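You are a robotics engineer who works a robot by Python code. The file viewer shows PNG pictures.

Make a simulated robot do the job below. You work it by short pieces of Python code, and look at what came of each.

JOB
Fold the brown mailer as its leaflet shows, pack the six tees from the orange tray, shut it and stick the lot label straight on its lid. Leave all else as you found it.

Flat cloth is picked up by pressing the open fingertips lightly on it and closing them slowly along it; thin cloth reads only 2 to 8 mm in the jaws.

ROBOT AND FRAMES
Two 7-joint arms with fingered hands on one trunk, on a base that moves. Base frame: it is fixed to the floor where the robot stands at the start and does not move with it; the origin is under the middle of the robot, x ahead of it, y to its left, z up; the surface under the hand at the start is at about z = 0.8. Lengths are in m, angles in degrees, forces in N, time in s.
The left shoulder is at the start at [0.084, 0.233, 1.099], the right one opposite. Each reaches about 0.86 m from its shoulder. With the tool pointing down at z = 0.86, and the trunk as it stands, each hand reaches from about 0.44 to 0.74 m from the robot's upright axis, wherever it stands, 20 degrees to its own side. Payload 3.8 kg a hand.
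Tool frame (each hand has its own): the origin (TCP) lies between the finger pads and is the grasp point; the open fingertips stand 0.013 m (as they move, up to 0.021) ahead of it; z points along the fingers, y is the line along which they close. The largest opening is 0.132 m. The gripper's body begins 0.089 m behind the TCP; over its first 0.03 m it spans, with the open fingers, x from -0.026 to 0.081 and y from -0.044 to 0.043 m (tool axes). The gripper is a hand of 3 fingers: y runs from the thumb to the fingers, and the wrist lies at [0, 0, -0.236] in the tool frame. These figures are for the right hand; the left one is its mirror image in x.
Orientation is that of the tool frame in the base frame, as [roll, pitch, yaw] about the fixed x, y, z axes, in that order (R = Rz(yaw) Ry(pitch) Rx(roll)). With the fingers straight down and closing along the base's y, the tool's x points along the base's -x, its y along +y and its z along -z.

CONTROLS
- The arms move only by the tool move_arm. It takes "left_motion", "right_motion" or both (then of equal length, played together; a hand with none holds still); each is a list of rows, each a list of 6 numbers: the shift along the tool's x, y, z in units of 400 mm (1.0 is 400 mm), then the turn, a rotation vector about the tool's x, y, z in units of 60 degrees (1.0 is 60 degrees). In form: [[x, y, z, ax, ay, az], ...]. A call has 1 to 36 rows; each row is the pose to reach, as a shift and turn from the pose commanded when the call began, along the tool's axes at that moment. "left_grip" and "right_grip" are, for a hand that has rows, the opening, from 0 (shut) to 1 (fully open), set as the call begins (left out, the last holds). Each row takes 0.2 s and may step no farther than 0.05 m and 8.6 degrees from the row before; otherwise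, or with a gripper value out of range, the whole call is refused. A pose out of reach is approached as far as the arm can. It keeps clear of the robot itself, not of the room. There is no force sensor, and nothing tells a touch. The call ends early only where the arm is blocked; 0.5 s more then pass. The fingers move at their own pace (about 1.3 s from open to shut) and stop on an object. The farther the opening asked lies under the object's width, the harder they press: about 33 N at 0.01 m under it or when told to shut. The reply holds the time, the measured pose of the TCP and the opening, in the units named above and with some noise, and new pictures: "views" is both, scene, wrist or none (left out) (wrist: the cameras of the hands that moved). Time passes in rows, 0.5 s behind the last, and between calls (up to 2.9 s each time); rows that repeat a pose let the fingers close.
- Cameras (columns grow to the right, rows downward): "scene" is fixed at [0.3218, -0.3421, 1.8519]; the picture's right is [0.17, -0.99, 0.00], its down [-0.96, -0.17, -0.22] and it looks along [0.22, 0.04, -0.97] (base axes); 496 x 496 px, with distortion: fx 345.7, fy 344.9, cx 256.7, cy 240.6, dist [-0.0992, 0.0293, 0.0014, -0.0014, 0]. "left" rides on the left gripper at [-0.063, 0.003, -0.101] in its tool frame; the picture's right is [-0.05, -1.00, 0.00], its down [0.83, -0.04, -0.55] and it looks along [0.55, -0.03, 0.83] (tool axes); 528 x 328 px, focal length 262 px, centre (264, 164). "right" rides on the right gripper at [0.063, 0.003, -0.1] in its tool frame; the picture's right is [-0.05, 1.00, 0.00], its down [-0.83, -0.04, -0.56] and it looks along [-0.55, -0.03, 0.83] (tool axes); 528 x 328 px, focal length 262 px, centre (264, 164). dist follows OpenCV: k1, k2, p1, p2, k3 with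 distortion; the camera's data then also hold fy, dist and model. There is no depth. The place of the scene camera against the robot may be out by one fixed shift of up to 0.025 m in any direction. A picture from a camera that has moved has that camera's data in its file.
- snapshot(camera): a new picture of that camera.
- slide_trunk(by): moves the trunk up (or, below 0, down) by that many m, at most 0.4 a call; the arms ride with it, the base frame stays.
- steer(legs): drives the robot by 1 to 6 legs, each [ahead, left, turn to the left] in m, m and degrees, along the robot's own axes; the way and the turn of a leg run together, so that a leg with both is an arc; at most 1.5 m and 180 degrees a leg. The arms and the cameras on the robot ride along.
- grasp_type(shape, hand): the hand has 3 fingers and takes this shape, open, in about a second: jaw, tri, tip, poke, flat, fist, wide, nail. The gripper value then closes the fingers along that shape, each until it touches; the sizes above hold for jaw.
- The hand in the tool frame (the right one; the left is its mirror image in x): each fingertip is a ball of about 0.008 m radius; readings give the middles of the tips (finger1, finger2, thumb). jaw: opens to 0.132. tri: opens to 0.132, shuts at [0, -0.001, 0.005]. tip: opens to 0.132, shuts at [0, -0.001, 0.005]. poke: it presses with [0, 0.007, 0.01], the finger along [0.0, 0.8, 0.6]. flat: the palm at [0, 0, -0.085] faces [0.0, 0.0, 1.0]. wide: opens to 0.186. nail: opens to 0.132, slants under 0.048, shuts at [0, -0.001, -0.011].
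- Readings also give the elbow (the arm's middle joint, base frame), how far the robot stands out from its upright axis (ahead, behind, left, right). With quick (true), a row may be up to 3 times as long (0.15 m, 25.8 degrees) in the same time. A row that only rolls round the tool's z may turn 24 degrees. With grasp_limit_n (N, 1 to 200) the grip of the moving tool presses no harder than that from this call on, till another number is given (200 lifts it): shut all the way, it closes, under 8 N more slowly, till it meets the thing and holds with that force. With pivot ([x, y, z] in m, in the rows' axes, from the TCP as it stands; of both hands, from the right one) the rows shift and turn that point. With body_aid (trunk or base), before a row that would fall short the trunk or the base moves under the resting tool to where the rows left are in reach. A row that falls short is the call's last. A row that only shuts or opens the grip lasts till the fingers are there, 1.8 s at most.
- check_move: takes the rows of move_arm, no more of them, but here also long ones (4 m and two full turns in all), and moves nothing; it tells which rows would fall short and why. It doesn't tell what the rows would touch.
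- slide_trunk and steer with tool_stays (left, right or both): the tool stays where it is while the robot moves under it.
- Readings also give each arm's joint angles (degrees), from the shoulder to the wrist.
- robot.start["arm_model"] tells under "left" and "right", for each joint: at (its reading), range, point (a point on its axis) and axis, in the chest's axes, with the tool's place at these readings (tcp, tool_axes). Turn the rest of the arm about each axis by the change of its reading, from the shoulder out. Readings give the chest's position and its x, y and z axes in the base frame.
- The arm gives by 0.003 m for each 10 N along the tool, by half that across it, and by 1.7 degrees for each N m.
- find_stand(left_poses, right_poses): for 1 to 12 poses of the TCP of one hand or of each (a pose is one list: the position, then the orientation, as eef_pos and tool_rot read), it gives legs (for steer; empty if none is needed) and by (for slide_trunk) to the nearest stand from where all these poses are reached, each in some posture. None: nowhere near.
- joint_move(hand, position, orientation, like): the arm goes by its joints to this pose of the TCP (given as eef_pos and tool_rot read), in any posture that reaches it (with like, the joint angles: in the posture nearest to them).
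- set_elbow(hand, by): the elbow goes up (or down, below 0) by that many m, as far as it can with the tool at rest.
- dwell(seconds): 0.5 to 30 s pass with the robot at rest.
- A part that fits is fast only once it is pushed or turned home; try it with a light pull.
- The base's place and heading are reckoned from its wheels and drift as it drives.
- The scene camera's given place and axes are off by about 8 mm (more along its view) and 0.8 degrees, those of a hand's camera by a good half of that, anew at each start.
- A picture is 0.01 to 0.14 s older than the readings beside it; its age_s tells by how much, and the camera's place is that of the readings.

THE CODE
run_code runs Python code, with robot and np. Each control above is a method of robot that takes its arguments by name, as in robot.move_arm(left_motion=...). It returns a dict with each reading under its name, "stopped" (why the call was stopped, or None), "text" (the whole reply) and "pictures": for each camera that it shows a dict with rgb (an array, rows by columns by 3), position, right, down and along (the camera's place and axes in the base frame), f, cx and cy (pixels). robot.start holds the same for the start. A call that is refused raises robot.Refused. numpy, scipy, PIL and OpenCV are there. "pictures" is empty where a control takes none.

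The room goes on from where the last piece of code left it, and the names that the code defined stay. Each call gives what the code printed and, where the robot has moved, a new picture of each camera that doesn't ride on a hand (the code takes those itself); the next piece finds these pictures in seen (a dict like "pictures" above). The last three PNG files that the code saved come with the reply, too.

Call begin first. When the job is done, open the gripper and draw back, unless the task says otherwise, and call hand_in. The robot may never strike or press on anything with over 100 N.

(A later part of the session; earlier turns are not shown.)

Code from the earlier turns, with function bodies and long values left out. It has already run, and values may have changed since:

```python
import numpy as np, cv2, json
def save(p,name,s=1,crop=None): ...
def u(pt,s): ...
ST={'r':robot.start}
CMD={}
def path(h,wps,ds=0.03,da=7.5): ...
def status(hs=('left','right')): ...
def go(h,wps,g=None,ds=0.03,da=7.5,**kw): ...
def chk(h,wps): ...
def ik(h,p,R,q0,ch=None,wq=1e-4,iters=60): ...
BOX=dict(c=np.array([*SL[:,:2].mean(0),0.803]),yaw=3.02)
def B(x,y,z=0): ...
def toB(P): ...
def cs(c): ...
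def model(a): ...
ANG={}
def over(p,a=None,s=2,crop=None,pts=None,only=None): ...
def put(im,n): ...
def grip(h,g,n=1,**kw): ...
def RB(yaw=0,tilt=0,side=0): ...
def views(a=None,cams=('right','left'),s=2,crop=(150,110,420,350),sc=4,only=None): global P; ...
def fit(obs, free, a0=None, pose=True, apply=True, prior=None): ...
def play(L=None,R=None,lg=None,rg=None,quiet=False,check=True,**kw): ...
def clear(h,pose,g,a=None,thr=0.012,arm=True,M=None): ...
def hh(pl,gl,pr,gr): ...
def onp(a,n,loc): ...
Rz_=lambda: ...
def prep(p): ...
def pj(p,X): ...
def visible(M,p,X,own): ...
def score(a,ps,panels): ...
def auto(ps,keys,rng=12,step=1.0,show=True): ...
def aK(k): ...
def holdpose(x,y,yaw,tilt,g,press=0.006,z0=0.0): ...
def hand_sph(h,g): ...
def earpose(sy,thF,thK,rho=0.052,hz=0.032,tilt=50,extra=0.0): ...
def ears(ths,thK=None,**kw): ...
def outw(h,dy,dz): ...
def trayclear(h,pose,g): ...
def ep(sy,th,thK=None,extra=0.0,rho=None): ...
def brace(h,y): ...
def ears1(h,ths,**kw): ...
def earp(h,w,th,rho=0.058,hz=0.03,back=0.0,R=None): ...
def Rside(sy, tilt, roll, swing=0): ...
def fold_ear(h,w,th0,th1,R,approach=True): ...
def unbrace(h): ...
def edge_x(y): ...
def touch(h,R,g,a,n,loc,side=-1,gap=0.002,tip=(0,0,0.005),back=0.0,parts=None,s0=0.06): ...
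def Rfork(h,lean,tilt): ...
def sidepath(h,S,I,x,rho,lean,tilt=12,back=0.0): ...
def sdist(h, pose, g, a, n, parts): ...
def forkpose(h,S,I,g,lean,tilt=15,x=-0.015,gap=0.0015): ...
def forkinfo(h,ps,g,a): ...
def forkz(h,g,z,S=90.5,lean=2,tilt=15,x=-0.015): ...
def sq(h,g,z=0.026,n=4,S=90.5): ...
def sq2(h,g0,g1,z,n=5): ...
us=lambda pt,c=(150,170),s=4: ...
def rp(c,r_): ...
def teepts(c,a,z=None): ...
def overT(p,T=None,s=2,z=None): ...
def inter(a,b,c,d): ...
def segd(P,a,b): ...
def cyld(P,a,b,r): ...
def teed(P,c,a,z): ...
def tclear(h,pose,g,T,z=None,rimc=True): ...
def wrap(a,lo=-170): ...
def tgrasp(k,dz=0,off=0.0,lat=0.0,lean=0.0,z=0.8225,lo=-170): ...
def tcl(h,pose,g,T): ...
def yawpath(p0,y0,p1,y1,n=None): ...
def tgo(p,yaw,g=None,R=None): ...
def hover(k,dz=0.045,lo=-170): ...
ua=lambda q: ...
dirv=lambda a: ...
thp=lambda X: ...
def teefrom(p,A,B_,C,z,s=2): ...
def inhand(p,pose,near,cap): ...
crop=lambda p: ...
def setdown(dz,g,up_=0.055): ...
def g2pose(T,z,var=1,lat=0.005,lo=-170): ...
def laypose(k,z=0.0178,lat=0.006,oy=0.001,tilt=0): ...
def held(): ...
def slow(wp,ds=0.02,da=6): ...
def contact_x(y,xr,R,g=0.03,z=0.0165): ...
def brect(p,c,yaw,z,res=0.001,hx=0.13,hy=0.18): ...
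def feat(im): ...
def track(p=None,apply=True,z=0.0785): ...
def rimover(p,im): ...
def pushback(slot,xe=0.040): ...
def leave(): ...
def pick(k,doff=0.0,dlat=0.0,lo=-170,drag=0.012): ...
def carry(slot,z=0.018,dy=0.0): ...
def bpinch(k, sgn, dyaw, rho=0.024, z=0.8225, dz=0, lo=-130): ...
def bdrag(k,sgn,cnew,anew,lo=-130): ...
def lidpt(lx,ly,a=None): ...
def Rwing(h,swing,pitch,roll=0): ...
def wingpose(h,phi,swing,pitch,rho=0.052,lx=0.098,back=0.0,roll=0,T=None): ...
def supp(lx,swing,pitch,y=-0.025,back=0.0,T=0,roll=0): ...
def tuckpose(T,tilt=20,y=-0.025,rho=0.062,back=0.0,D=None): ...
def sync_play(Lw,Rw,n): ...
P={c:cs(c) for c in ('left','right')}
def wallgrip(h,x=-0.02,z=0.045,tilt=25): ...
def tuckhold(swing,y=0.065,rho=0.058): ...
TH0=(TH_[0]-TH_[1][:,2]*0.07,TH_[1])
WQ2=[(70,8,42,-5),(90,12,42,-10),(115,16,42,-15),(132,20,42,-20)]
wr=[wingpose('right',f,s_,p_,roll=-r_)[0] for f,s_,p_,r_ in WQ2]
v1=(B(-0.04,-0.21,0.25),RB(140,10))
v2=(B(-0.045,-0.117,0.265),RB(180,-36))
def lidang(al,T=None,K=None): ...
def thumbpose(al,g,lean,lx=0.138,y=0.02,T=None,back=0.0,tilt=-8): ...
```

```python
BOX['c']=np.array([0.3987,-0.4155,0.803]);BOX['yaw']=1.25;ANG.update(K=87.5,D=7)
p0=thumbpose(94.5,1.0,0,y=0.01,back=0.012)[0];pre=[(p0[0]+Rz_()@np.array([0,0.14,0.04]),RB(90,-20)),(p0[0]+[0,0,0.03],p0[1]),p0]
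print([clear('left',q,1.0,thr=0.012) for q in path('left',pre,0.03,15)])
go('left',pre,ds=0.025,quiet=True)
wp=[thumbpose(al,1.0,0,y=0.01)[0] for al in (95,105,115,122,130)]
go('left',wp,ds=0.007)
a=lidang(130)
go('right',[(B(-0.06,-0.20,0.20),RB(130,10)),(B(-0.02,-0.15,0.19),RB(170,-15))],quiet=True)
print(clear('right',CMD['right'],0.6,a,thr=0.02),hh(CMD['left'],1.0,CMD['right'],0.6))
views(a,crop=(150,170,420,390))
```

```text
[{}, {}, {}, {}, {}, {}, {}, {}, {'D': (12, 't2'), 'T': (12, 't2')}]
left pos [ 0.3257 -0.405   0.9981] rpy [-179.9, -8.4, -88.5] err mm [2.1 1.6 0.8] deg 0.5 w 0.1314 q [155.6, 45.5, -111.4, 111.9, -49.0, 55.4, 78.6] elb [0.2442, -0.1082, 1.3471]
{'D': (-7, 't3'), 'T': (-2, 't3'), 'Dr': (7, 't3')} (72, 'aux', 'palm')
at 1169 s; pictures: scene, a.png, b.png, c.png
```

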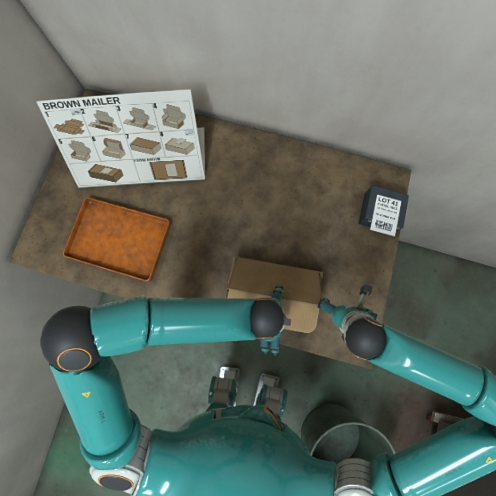

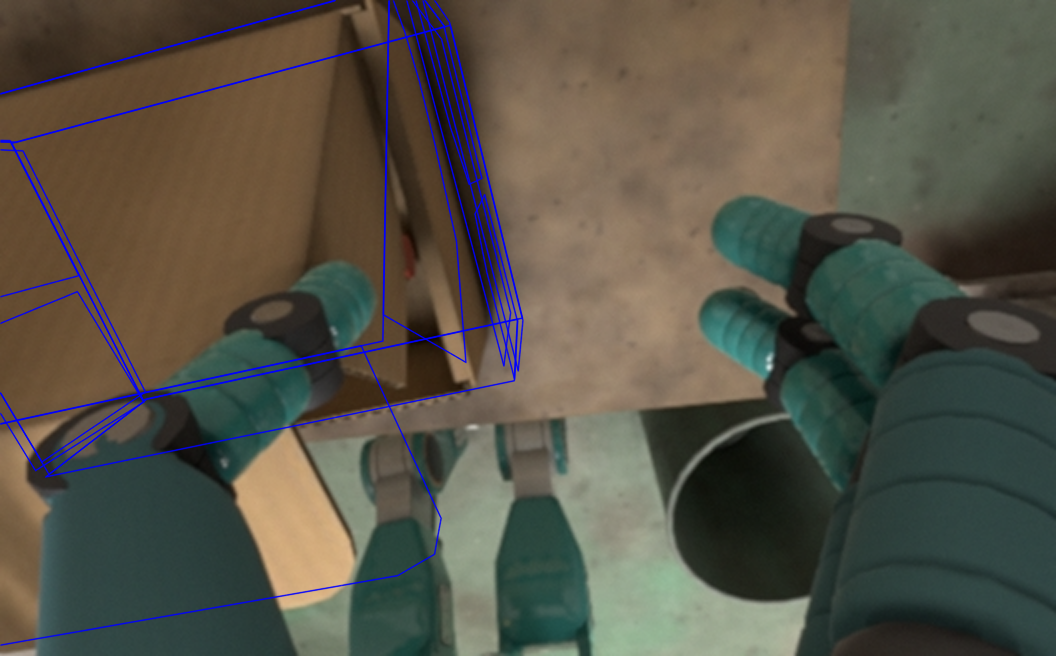

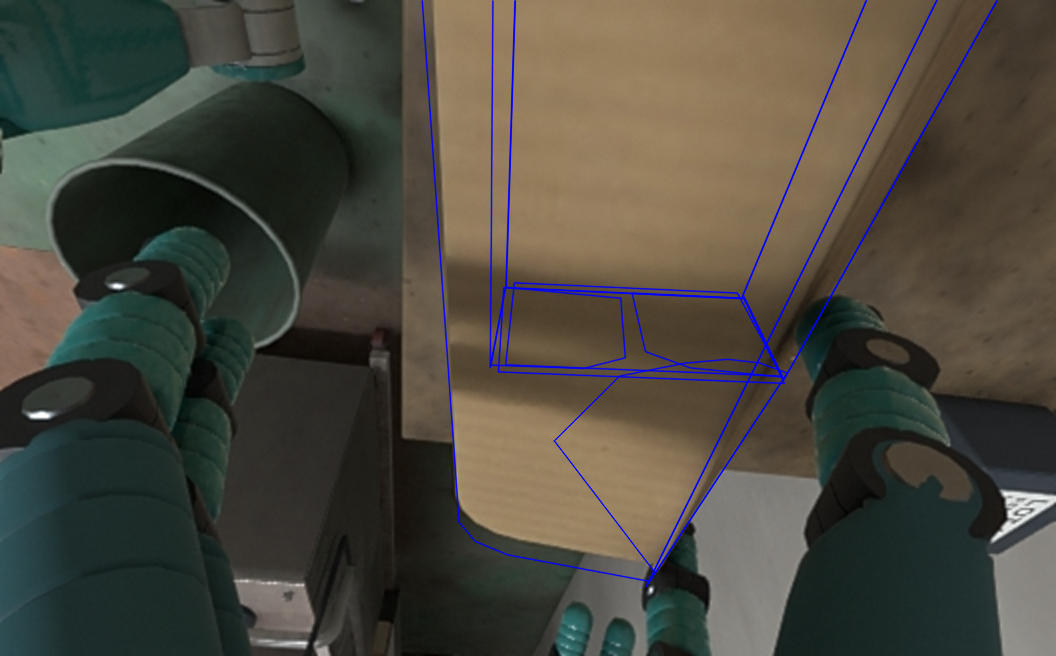

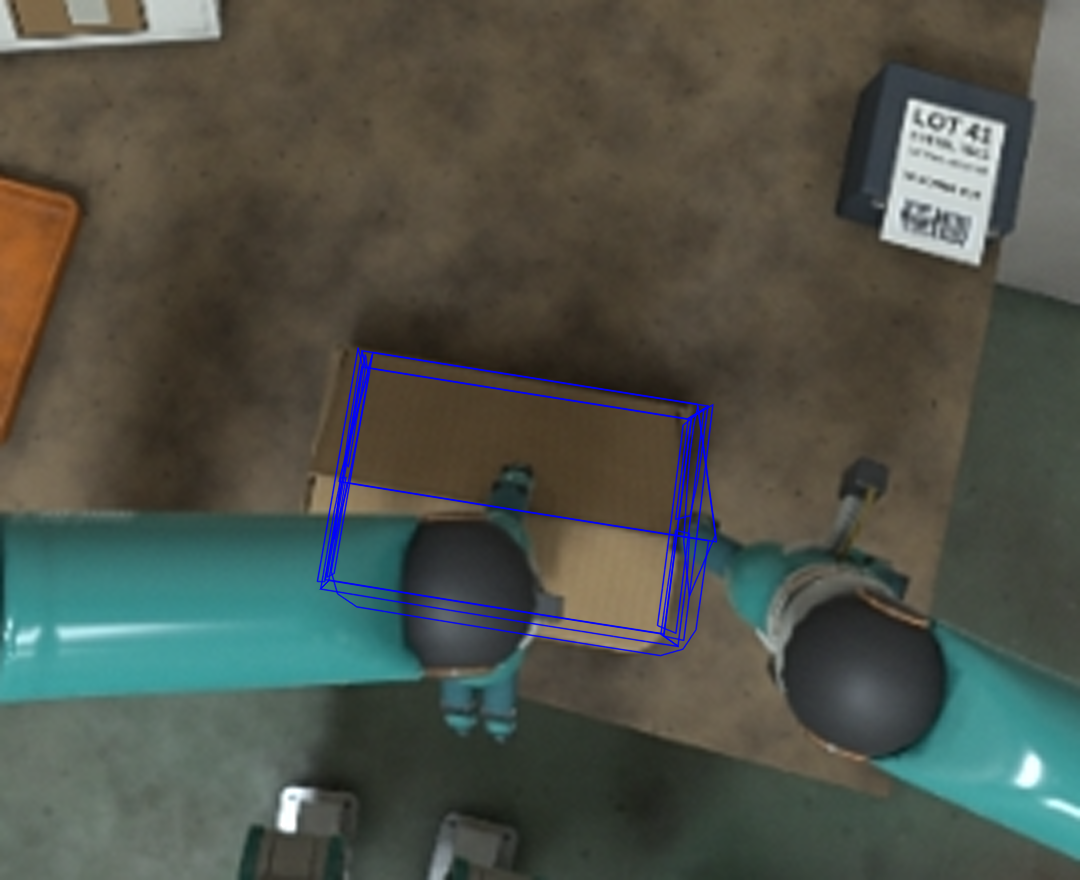

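```python
import inspect
status()
print(BOX, ANG)
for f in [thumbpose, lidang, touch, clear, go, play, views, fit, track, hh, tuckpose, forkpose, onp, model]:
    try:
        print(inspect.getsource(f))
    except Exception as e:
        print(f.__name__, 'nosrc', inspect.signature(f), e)
```

```text
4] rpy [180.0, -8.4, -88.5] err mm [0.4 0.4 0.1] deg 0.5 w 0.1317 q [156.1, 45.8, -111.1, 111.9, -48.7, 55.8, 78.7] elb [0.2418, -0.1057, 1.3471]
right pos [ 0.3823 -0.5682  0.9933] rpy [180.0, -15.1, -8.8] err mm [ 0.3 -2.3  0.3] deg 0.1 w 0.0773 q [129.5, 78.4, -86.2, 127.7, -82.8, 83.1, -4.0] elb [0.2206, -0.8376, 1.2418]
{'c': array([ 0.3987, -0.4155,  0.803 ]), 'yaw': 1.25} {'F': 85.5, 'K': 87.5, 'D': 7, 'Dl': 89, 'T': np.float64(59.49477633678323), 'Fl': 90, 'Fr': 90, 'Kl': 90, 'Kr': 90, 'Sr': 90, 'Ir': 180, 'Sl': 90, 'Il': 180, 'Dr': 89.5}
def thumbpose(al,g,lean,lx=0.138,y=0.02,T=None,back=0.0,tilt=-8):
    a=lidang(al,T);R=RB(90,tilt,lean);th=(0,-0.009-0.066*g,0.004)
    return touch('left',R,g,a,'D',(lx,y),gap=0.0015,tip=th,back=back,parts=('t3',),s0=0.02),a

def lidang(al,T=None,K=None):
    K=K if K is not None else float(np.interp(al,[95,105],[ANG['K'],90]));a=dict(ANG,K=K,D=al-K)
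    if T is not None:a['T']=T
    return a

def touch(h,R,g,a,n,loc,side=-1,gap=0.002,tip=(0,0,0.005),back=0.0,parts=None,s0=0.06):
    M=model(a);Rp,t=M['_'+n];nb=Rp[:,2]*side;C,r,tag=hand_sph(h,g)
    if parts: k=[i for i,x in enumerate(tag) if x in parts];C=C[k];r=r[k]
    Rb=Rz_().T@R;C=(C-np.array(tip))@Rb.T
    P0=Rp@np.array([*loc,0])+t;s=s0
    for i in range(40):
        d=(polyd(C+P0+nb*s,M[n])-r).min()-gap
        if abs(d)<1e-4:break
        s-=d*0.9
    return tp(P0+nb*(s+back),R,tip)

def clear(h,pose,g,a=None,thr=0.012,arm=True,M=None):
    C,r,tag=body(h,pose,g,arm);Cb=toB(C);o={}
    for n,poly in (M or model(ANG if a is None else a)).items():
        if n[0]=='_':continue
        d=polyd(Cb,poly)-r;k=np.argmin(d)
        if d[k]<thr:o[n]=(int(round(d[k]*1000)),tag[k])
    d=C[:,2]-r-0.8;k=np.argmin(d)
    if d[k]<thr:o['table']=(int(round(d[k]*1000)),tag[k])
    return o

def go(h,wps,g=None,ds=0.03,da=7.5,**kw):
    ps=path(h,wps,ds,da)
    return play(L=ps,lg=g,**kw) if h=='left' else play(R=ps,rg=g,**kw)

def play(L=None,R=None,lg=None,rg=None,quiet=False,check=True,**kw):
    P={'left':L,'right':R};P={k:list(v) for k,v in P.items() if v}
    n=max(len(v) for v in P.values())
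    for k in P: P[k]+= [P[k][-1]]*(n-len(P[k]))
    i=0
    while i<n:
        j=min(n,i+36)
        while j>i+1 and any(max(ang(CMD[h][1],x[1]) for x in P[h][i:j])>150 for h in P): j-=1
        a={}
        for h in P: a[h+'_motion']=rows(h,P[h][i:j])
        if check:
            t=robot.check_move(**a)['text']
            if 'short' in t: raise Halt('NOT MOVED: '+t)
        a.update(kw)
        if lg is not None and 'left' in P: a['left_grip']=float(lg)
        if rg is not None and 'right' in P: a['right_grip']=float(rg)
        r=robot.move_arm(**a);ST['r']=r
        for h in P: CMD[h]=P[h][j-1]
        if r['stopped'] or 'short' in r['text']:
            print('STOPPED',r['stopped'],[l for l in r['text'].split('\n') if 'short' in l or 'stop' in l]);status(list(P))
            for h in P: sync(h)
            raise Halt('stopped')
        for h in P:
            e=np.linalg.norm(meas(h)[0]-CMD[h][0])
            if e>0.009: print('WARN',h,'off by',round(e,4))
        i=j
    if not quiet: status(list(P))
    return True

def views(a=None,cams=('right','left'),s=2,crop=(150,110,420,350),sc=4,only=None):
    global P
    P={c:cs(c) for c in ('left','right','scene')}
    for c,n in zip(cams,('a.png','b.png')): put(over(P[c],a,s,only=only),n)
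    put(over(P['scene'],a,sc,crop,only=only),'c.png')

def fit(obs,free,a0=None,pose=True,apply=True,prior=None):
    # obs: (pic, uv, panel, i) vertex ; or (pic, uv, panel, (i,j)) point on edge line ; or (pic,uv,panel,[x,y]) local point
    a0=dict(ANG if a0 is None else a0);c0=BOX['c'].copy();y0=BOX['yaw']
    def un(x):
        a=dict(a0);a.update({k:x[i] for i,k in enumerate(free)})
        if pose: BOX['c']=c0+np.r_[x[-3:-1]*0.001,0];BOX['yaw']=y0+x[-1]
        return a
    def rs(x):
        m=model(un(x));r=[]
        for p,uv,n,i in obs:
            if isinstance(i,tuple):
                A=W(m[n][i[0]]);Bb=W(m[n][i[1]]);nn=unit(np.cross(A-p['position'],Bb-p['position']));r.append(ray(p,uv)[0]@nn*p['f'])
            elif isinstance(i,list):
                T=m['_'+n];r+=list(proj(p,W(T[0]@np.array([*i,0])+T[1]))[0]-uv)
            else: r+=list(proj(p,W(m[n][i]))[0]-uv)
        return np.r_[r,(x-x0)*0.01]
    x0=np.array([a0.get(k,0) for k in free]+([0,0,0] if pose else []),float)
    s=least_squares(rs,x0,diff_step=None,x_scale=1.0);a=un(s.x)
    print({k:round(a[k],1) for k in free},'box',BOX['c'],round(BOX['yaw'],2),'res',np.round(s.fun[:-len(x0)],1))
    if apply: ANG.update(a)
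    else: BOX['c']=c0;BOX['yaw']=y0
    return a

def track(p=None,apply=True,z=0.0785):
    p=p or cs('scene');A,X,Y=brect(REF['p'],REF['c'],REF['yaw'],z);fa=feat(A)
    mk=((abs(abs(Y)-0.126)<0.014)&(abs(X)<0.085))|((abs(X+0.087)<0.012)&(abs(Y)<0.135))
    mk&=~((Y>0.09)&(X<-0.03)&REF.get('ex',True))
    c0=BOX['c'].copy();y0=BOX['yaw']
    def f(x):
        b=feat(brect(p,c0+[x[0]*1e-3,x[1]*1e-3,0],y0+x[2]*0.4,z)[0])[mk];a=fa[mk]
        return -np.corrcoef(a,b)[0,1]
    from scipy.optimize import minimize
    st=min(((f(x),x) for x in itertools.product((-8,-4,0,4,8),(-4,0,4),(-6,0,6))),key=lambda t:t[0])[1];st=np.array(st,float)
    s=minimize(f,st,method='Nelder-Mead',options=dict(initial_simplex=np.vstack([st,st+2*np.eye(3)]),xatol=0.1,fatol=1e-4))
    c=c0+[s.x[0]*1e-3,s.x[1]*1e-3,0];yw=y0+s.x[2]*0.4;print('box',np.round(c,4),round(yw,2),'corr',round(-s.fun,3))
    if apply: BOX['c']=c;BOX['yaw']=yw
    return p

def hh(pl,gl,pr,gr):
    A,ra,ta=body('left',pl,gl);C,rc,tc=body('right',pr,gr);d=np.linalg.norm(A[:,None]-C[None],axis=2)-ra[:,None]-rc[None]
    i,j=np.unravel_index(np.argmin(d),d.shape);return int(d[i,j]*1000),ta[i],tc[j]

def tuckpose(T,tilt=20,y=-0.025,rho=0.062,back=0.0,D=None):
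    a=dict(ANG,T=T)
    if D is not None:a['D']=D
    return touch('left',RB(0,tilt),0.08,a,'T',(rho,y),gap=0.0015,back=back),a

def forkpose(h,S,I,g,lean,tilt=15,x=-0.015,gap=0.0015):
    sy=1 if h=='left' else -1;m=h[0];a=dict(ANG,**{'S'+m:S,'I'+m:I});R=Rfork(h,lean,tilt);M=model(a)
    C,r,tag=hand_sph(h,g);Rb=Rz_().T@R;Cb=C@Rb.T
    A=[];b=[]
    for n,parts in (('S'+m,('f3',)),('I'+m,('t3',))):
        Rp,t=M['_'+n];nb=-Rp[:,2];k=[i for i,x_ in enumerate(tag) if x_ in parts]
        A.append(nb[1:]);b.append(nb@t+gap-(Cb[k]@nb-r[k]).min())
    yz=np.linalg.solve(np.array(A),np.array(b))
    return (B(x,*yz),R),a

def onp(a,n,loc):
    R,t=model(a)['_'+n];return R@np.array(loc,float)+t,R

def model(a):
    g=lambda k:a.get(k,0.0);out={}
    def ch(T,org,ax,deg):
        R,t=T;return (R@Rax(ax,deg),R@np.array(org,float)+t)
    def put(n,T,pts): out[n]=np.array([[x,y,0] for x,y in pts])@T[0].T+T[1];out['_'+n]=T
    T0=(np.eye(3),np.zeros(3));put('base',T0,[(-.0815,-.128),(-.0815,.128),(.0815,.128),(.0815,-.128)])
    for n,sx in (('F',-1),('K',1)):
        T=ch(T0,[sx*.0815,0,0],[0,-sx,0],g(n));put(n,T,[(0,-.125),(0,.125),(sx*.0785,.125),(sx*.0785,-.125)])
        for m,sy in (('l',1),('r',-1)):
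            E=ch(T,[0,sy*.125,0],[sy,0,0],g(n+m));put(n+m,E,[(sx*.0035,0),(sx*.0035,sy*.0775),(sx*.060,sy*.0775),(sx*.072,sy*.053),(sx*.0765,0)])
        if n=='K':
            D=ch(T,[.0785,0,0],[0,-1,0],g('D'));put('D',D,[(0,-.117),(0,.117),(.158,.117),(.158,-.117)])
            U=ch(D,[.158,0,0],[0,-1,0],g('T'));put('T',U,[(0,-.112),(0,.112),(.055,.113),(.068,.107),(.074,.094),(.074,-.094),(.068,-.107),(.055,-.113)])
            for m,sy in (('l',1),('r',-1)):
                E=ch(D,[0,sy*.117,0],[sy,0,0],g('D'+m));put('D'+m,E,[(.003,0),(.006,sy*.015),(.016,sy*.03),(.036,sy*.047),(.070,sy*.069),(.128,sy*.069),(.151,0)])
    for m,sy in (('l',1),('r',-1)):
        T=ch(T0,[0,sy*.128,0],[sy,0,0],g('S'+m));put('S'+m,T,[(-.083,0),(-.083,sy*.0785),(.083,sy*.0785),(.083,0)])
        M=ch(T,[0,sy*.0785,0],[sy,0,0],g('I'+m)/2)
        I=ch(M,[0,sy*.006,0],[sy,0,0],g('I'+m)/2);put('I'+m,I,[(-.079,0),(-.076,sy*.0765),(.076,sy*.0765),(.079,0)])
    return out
at 1169 s; pictures: none, as the robot has not moved
```

```python
p,R=CMD['right'];print(toB(p))
go('right',[(B(-0.025,-0.19,0.19),R),(B(-0.03,-0.25,0.2),R)],ds=0.012)
a=lidang(130)
views(a)
```

```text
[-0.02 -0.15  0.19]
right pos [ 0.3734 -0.6662  1.0028] rpy [-179.9, -15.1, -8.8] err mm [-0.8 -0.1 -0.2] deg 0.1 w 0.08 q [126.0, 96.5, -85.5, 129.3, -82.0, 83.2, -20.9] elb [0.1373, -0.8992, 1.2281]
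at 1171 s; pictures: scene, a.png, b.png, c.png
```

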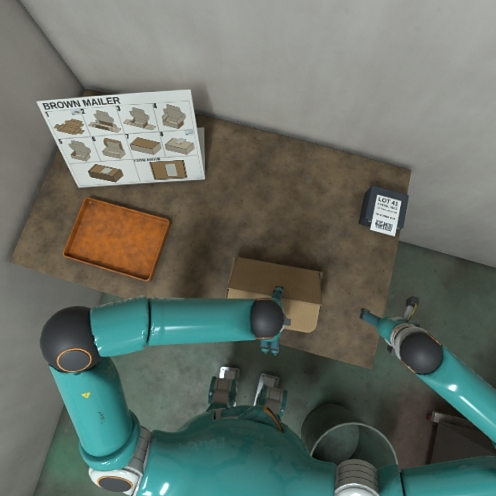

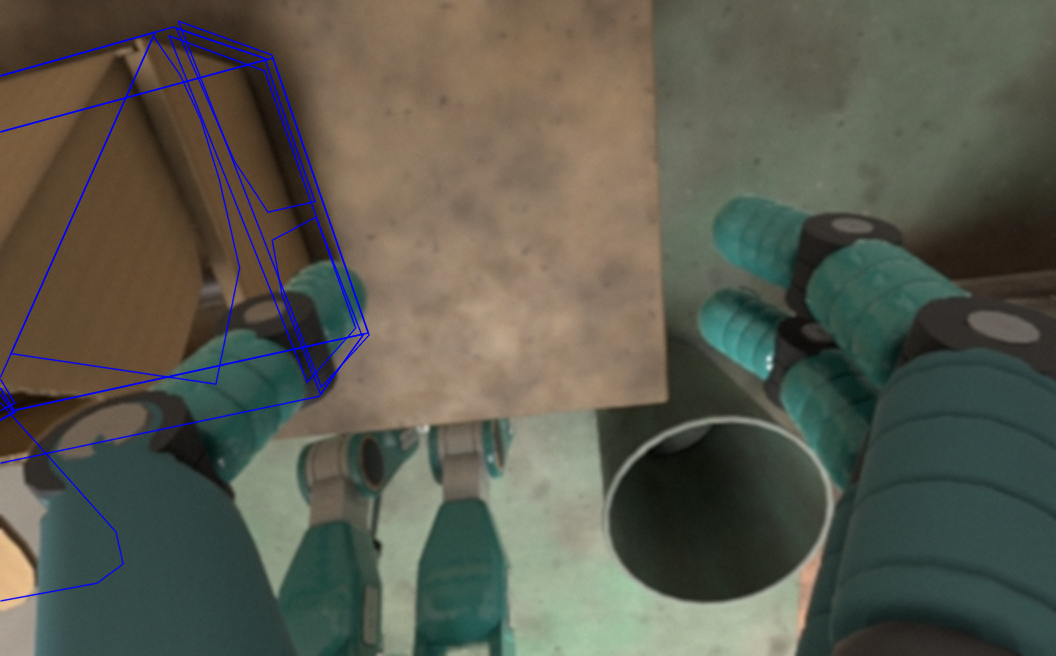

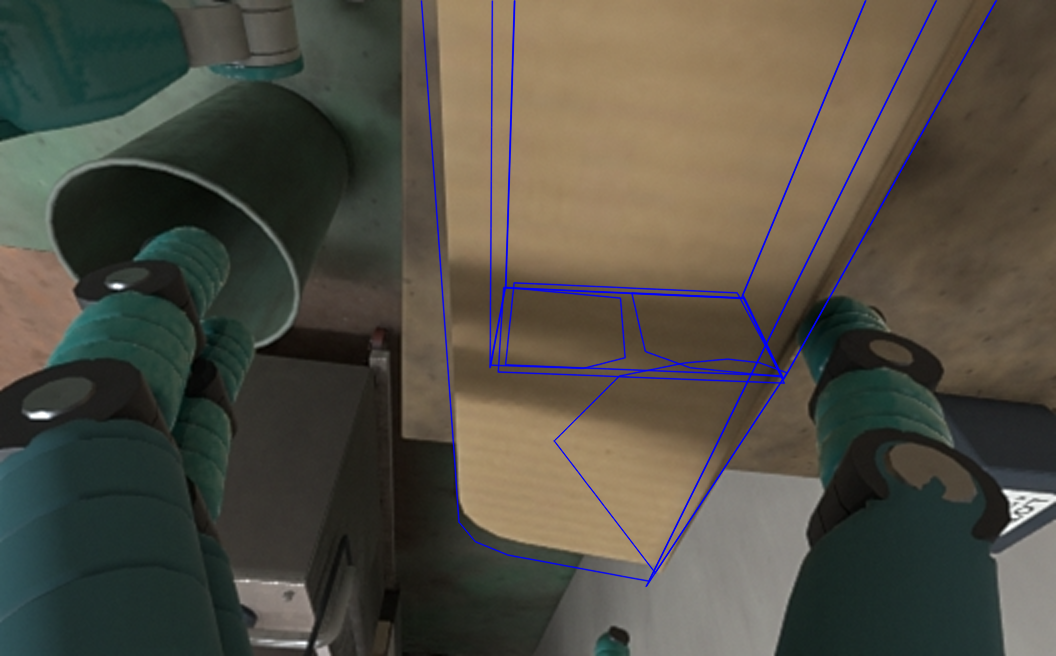

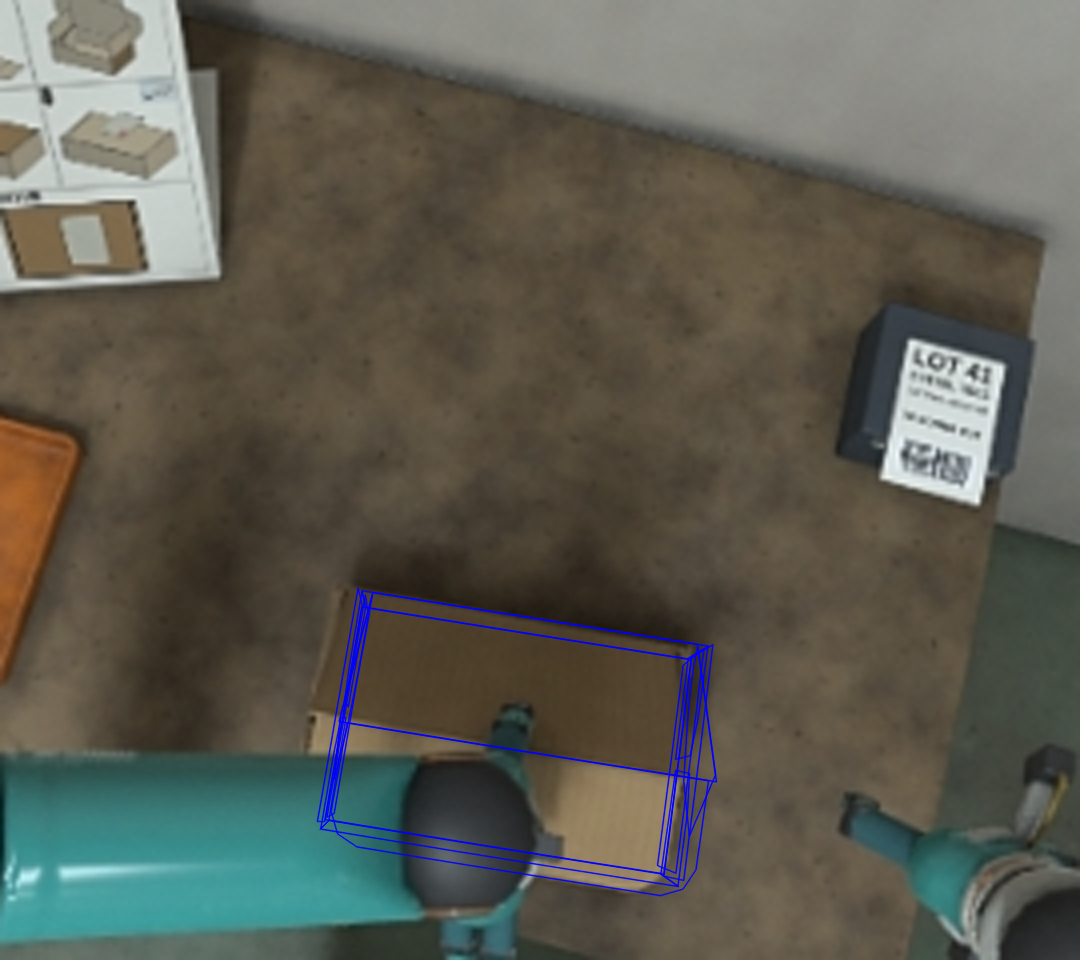

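```python
save(P['scene'],'c.png',8,(215,245,335,345))
save(P['right'],'a.png',4,(0,0,264,220))
```

```text
at 1171 s; pictures: c.png, a.png
```

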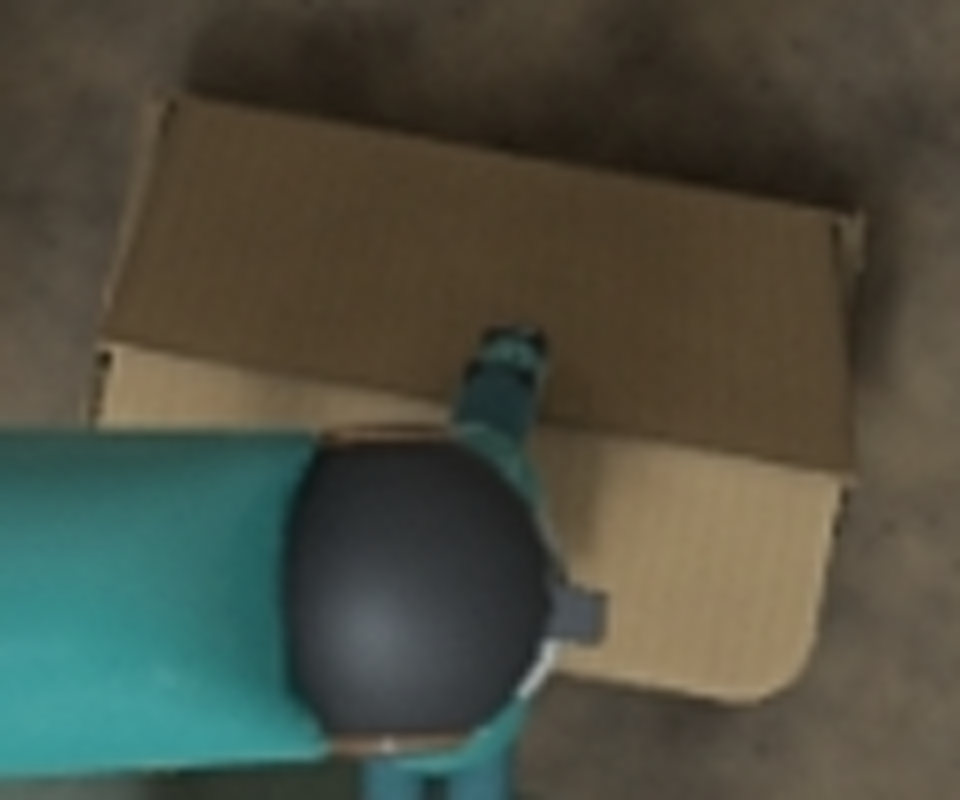

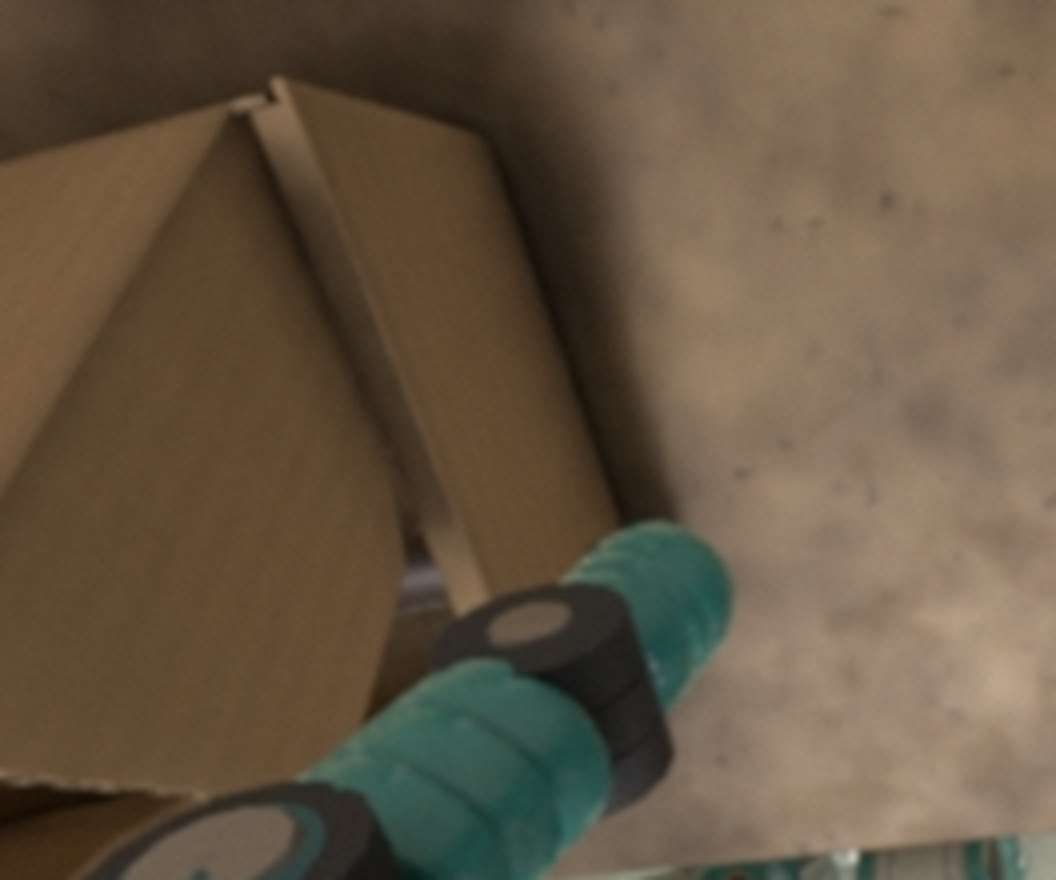

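```python
S=lambda pt:u(pt,8)+[215,245]
ps,pr,pl=P['scene'],P['right'],P['left']
obs=[(ps,S((100,343)),'D',2),(ps,S((858,478)),'D',3),(ps,S((180,97)),'D',1),(ps,S((836,212)),'D',0),(ps,S((862,214)),'Sr',2),(ps,S((158,95)),'Sl',2),
(pr,u((278,82),4),'Sr',2),(pr,u((482,138),4),'Sr',3),(pr,u((610,510),4),'Sr',(0,3)),(pr,u((485,590),4),'Sr',(1,2)),(ps,S((600,680)),'T',(4,5)),(pl,u((455,450),2),'T',(4,5)),(pl,u((440,20),2),'T',(4,5))]
a=fit(obs,['D','T'],a0=lidang(130),apply=False)
```

```text
{'D': np.float64(39.1), 'T': np.float64(63.3)} box [ 0.3973 -0.396   0.803 ] 0.33 res [-0.6 -0.  -1.1 -0.2 -0.6 -0.4 -1.6 -0.5 -1.  -0.6 -1.5 -1.3  0.8 -0.1  1.   0.1 -1.2  0.1  0.4  0.5 -0.3]
at 1171 s; pictures: none, as the robot has not moved
```

```python
a=fit(obs,['D','T'],a0=lidang(130),apply=False)
BOX['c']=np.array([0.3973,-0.396,0.803]);BOX['yaw']=0.33
print(toB(CMD['left'][0]),toB(thumbpose(129,1.0,0,y=-0.01)[0][0]))
r=ST['r'];print({k:v for k,v in r.items() if k not in('text','pictures')})
```

```text
{'D': np.float64(39.1), 'T': np.float64(63.3)} box [ 0.3973 -0.396   0.803 ] 0.33 res [-0.6 -0.  -1.1 -0.2 -0.6 -0.4 -1.6 -0.5 -1.  -0.6 -1.5 -1.3  0.8 -0.1  1.   0.1 -1.2  0.1  0.4  0.5 -0.3]
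[-0.0738 -0.0102  0.1943] [-0.073  -0.0094  0.1957]
{'stopped': None, 'clock': 1171.0, 'left_eef_pos': [0.3241, -0.4062, 0.9974], 'left_tool_rot': [-179.9, -8.4, -88.5], 'left_width': 0.1312, 'left_shape': 'jaw', 'left_fingertips': [[-0.0126, 0.0751, 0.0042], [0.0115, 0.0739, 0.0053], [0.0007, -0.0754, 0.0046]], 'left_joint angles': [155.6, 45.5, -111.3, 111.9, -48.9, 55.4, 78.6], 'left_elbow': [0.2423, -0.1072, 1.348], 'right_eef_pos': [0.3734, -0.6662, 1.0028], 'right_tool_rot': [-179.9, -15.1, -8.8], 'right_width': 0.08, 'right_shape': 'jaw', 'right_fingertips': [[0.0122, 0.0474, 0.0051], [-0.0124, 0.0476, 0.0052], [-0.0006, -0.0489, 0.0035]], 'right_joint angles': [126.0, 96.5, -85.5, 129.3, -82.0, 83.2, -20.9], 'right_elbow': [0.1373, -0.8992, 1.2281], "right joints allow a turn about the tool's z of": [190.0, -150.0], 'trunk travel left (down, up)': [-0.406, 0.075], 'robot x, y, heading': [-0.0584, -0.3814, 0.1], 'stands out': [0.487, 0.28, 0.343, 0.587], 'chest position': [-0.0318, -0.3846, 1.108], 'chest axes': [[0.9209, 0.0045, -0.3898], [-0.0048, 1.0, 0.0002], [0.3898, 0.0017, 0.9209]]}
at 1171 s; pictures: none, as the robot has not moved
```

```python
def fork2(al,T,g,lean,y=-0.005,tilt=-8,gap=0.0015,gapT=None):
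    a=lidang(al,T);R=RB(90,tilt,lean);M=model(a)
    C,r,tag=hand_sph('left',g);Rb=Rz_().T@R;Cb=C@Rb.T
    A=[];b=[]
    for n,parts,gp in (('T',('f3',),gap if gapT is None else gapT),('D',('t3',),gap)):
        Rp,t=M['_'+n];nb=-Rp[:,2];k=[i for i,x_ in enumerate(tag) if x_ in parts]
        A.append(nb[[0,2]]);b.append(nb@t+gp-(Cb[k]@nb-r[k]).min())
    xz=np.linalg.solve(np.array(A),np.array(b));P0=np.array([xz[0],y,xz[1]])
    ft=P0+Rb@np.array([0,0.008+0.066*g,0.005]);th=P0+Rb@np.array([0,-0.009-0.066*g,0.004])
    lf=M['_T'][0].T@(ft-M['_T'][1]);lt=M['_D'][0].T@(th-M['_D'][1])
    return (B(*P0),R),a,lf[0],lt[0],M['T'][4]
for al,T,g,lean in [(148,63,1.0,0),(148,63,0.8,0),(148,63,0.7,0),(148,80,0.6,-10),(148,103,0.42,-19),(148,103,0.5,-19),(148,103,0.5,-25),(148,103,0.5,-12),(153,103,0.5,-24),(157,100,0.5,-28),(160,97,0.5,-28)]:
    ps_,a,lf,lt,tip=fork2(al,T,g,lean)
    print(al,T,g,lean,np.round(toB(ps_[0]),4),'rho',round(lf,3),'thumb',round(lt,3),'tip',np.round(tip,4),clear('left',ps_,g,a,0.008),ik('left',ps_[0],ps_[1],ST['r']['left_joint angles'])[1].round(4) if hasattr(ik('left',ps_[0],ps_[1],ST['r']['left_joint angles'])[1],'round') else '')
```

```text
148 63 1.0 0 [-0.0565 -0.005   0.133 ] rho 0.084 thumb 0.08 tip [-0.1159  0.094   0.1241] {'D': (1, 't3'), 'T': (7, 'f3')} 0.0
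148 63 0.8 0 [-0.0563 -0.005   0.1412] rho 0.069 thumb 0.096 tip [-0.1159  0.094   0.1241] {'D': (1, 't3'), 'T': (1, 'f3')} 0.0
148 63 0.7 0 [-0.0563 -0.005   0.1452] rho 0.061 thumb 0.103 tip [-0.1159  0.094   0.1241] {'D': (2, 't3'), 'T': (2, 'f3')} 0.0
148 80 0.6 -10 [-0.0535 -0.005   0.1392] rho 0.058 thumb 0.108 tip [-0.102   0.094   0.1072] {'D': (1, 't3'), 'T': (1, 'f3')} 0.0
148 103 0.42 -19 [-0.0452 -0.005   0.1382] rho 0.046 thumb 0.113 tip [-0.0766  0.094   0.0923] {'D': (1, 't3'), 'T': (1, 'f3')} 0.0
148 103 0.5 -19 [-0.0429 -0.005   0.1319] rho 0.055 thumb 0.104 tip [-0.0766  0.094   0.0923] {'D': (1, 't3'), 'T': (1, 'f3')} 0.0001
148 103 0.5 -25 [-0.0466 -0.005   0.1308] rho 0.06 thumb 0.11 tip [-0.0766  0.094   0.0923] {'D': (1, 't3'), 'T': (2, 'f3')} 0.0
148 103 0.5 -12 [-0.0387 -0.005   0.1338] rho 0.048 thumb 0.098 tip [-0.0766  0.094   0.0923] {'D': (1, 't3'), 'T': (2, 'f3')} 0.0
153 103 0.5 -24 [-0.0469 -0.005   0.1208] rho 0.055 thumb 0.104 tip [-0.0772  0.094   0.0784] {'D': (2, 't3'), 'T': (1, 'f3')} 0.0001
157 100 0.5 -28 [-0.0522 -0.005   0.1129] rho 0.054 thumb 0.107 tip [-0.0806  0.094   0.0681] {'F': (2, 'f3'), 'D': (2, 't3'), 'T': (1, 'f3')} 0.0
160 97 0.5 -28 [-0.0546 -0.005   0.1079] rho 0.052 thumb 0.107 tip [-0.0836  0.094   0.0604] {'F': (-3, 'f3'), 'D': (2, 't3'), 'T': (1, 'f3')} 0.0001
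at 1171 s; pictures: none, as the robot has not moved
```

```python
def stoppose(g=0.8,tilt=15,z=0.055,y=-0.005,back=0.0,K=90):
    w=0.017+0.132*g
    R=RB(180+np.degrees(np.arctan(0.012/w)),tilt)
    a=lidang(148,63,K)
    C,r,tag=hand_sph('right',g);Rb=Rz_().T@R;Cb=C@Rb.T
    kf=[i for i,x in enumerate(tag) if x=='f3'];kt=[i for i,x in enumerate(tag) if x=='t3']
    mf=(Cb[kf,0]-r[kf]).min();mt=(Cb[kt,0]-r[kt]).min()
    return (B(0.0815+0.0015-min(mf,mt)+back,y,z),R),mf,mt
for g in (0.6,0.8):
  for tilt in (10,20):
    sp,mf,mt=stoppose(g,tilt);print(g,tilt,round(mf,4),round(mt,4),clear('right',sp,g,lidang(148,63),0.01),chk('right',[sp])[:80])
    print([hh(fork2(*x)[0],x[2],sp,g) for x in [(148,63,0.7,0),(148,103,0.5,-19)]],hh(CMD['left'],1.0,sp,g))
```

```text
0.6 10 -0.0147 -0.0147 {'K': (2, 'f3'), 'D': (4, 't2')} every row is in reach
right fingertips at the last pose, as now bent (base frame
[(41, 't1', 'aux'), (48, 't1', 'aux')] (47, 't3', 'aux')
0.6 20 -0.015 -0.0154 {'K': (1, 't3'), 'D': (8, 't2')} every row is in reach
right fingertips at the last pose, as now bent (base frame
[(40, 'aux', 'arm'), (61, 'aux', 'arm')] (47, 'aux', 'arm')
0.8 10 -0.0147 -0.0147 {'K': (1, 'f3'), 'D': (5, 't2')} every row is in reach
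right fingertips at the last pose, as now bent (base frame
[(41, 't1', 'aux'), (48, 't1', 'aux')] (47, 't3', 'aux')
0.8 20 -0.015 -0.0154 {'K': (2, 't3'), 'D': (9, 't2')} every row is in reach
right fingertips at the last pose, as now bent (base frame
[(42, 'aux', 'arm'), (63, 'aux', 'arm')] (49, 'aux', 'arm')
at 1171 s; pictures: scene
```

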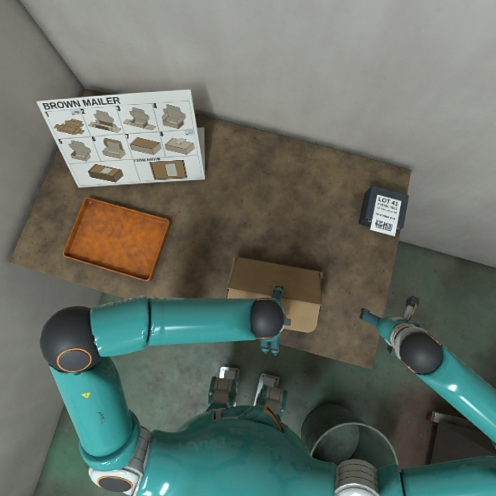

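```python
def pathclear(h,wps,g,a,other=None,thr=0.012):
    worst={};mh=999
    for q in path(h,wps,0.015,5):
        for k,v in clear(h,q,g,a,thr).items():
            if k not in worst or v[0]<worst[k][0]: worst[k]=v
        if other is not None:
            d=hh(q,g,CMD['right'],other) if h=='left' else hh(CMD['left'],other,q,g)
            mh=min(mh,d[0])
    return worst,mh
sp=stoppose(0.8,15,back=0.015)[0]
wps=[(B(0.09,-0.27,0.2),sp[1]),(B(0.135,-0.15,0.17),sp[1]),(B(0.135,-0.02,0.12),sp[1]),sp]
w=pathclear('right',wps,0.8,lidang(129,63),1.0);print(w)
if w[1]>25 and all(v[0]>8 for v in w[0].values()):
    go('right',wps,g=0.8,ds=0.025)
    views(lidang(129,63),crop=(150,170,420,390))
```

```text
({}, 40)
right pos [ 0.5104 -0.4006  0.8591] rpy [179.9, 14.9, 5.9] err mm [ 0.  -0.3  1.1] deg 0.1 w 0.103 q [115.2, 22.4, -89.9, 42.3, -67.6, 93.6, -52.8] elb [0.3357, -0.577, 1.1236]
at 1175 s; pictures: scene, a.png, b.png, c.png
```

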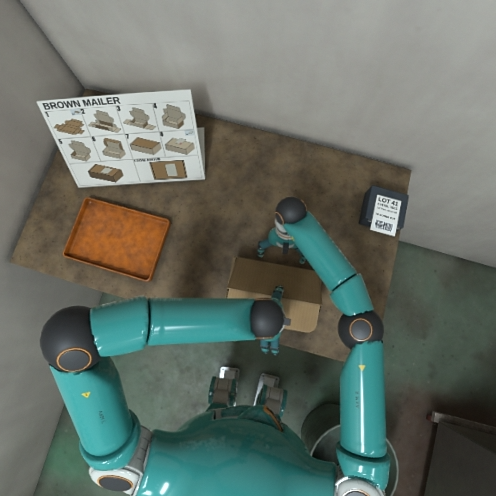

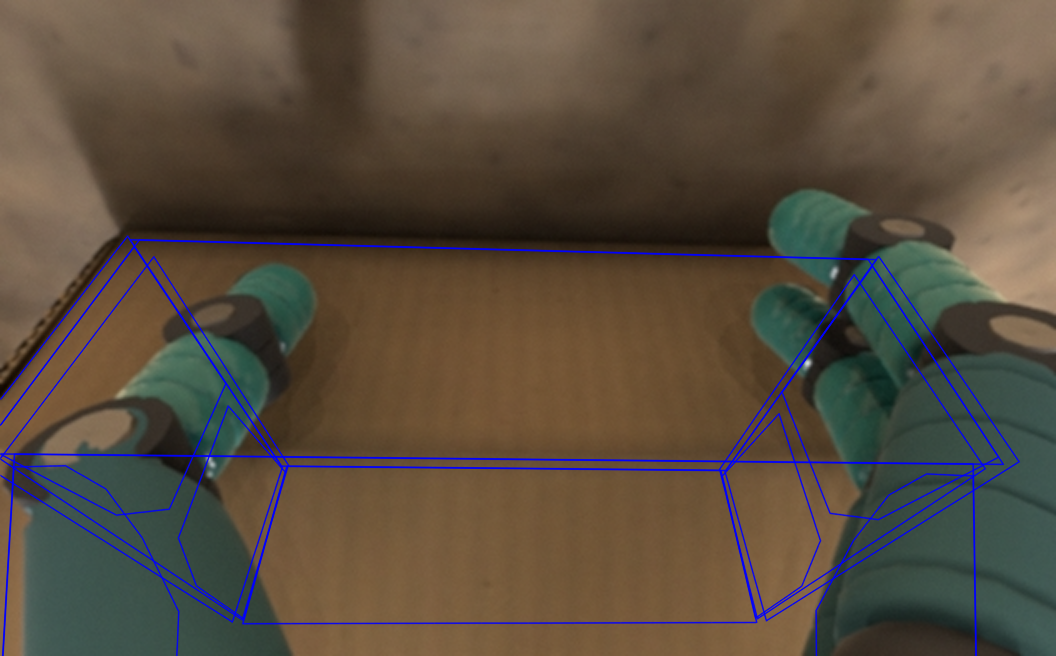

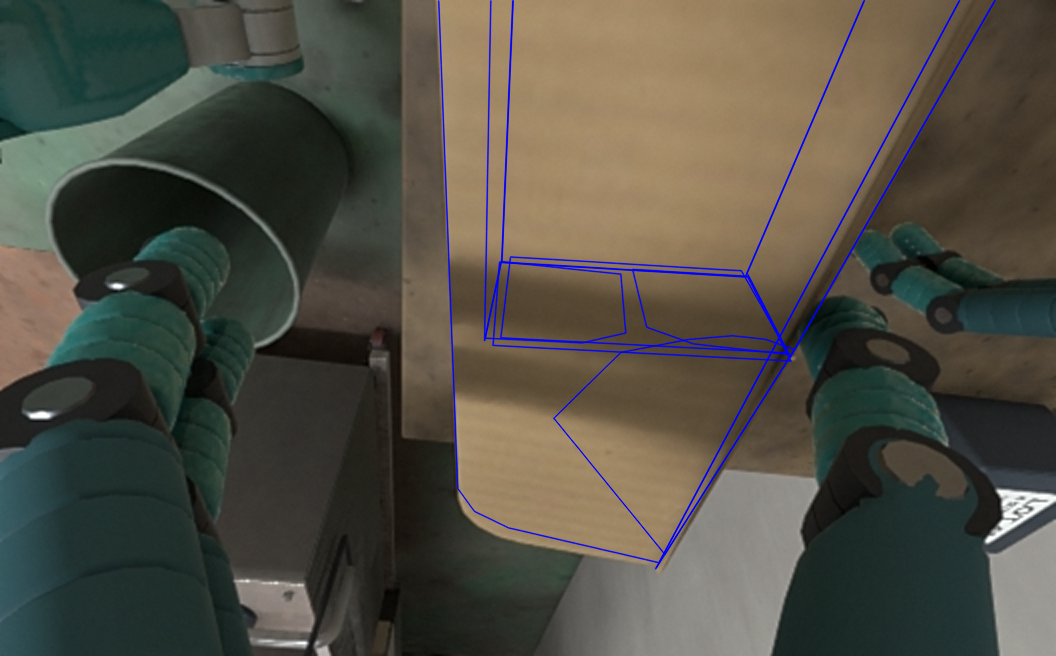

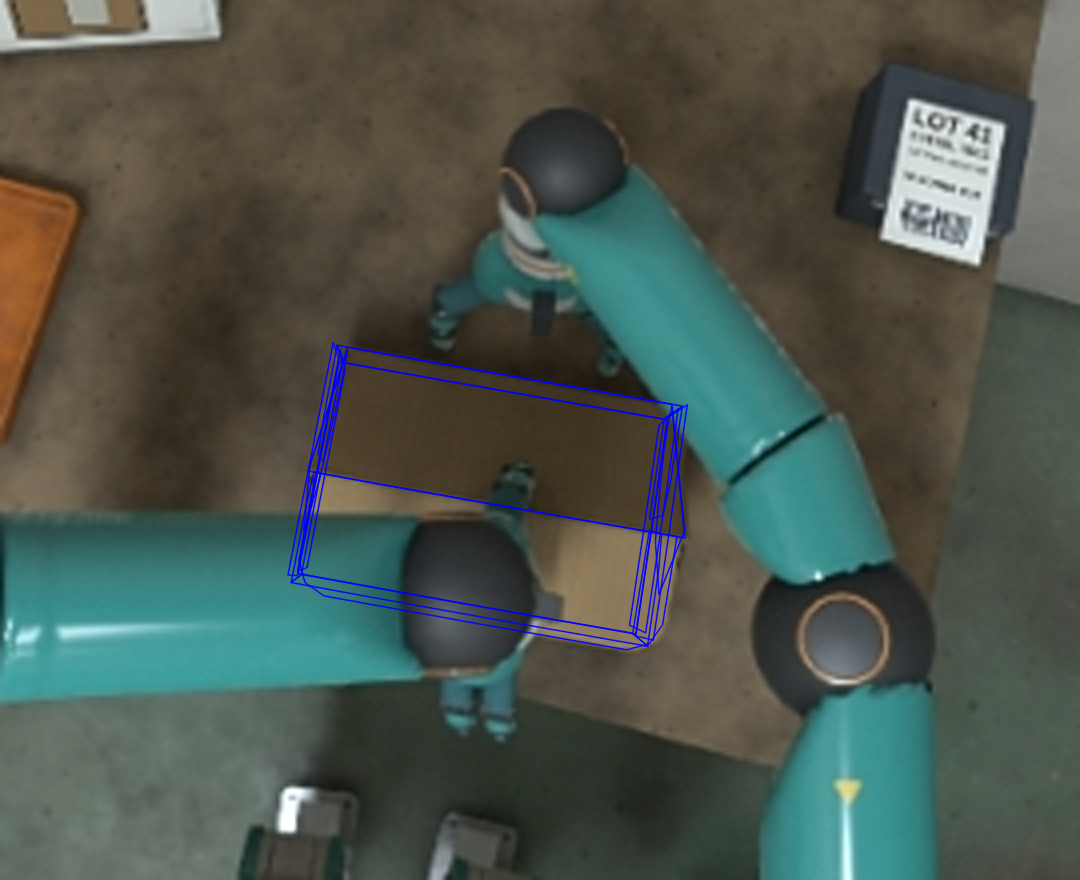

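```python
BOX['yaw']=0.7
wps=[thumbpose(al,1.0,0,lx=lx,y=-0.008,T=63)[0] for al,lx in ((133,0.130),(137,0.123),(141,0.116))]
for w,al in zip(wps,(133,137,141)): print(clear('left',w,1.0,lidang(al,63),0.01),hh(w,1.0,CMD['right'],0.8))
go('left',wps,ds=0.005)
views(lidang(141,63),crop=(150,170,420,390));save(P['scene'],'c.png',8,(215,245,335,345))
```

```text
{'D': (2, 't3')} (57, 'aux', 'arm')
{'D': (2, 't3')} (57, 'aux', 'arm')
{'D': (2, 't3')} (58, 'aux', 'arm')
left pos [ 0.3199 -0.4031  0.9687] rpy [-179.7, -8.3, -89.1] err mm [0.2 1.3 2.8] deg 0.5 w 0.1316 q [154.1, 44.3, -113.3, 114.8, -52.8, 50.7, 81.0] elb [0.2527, -0.1176, 1.3409]
at 1178 s; pictures: scene, a.png, b.png, c.png
```

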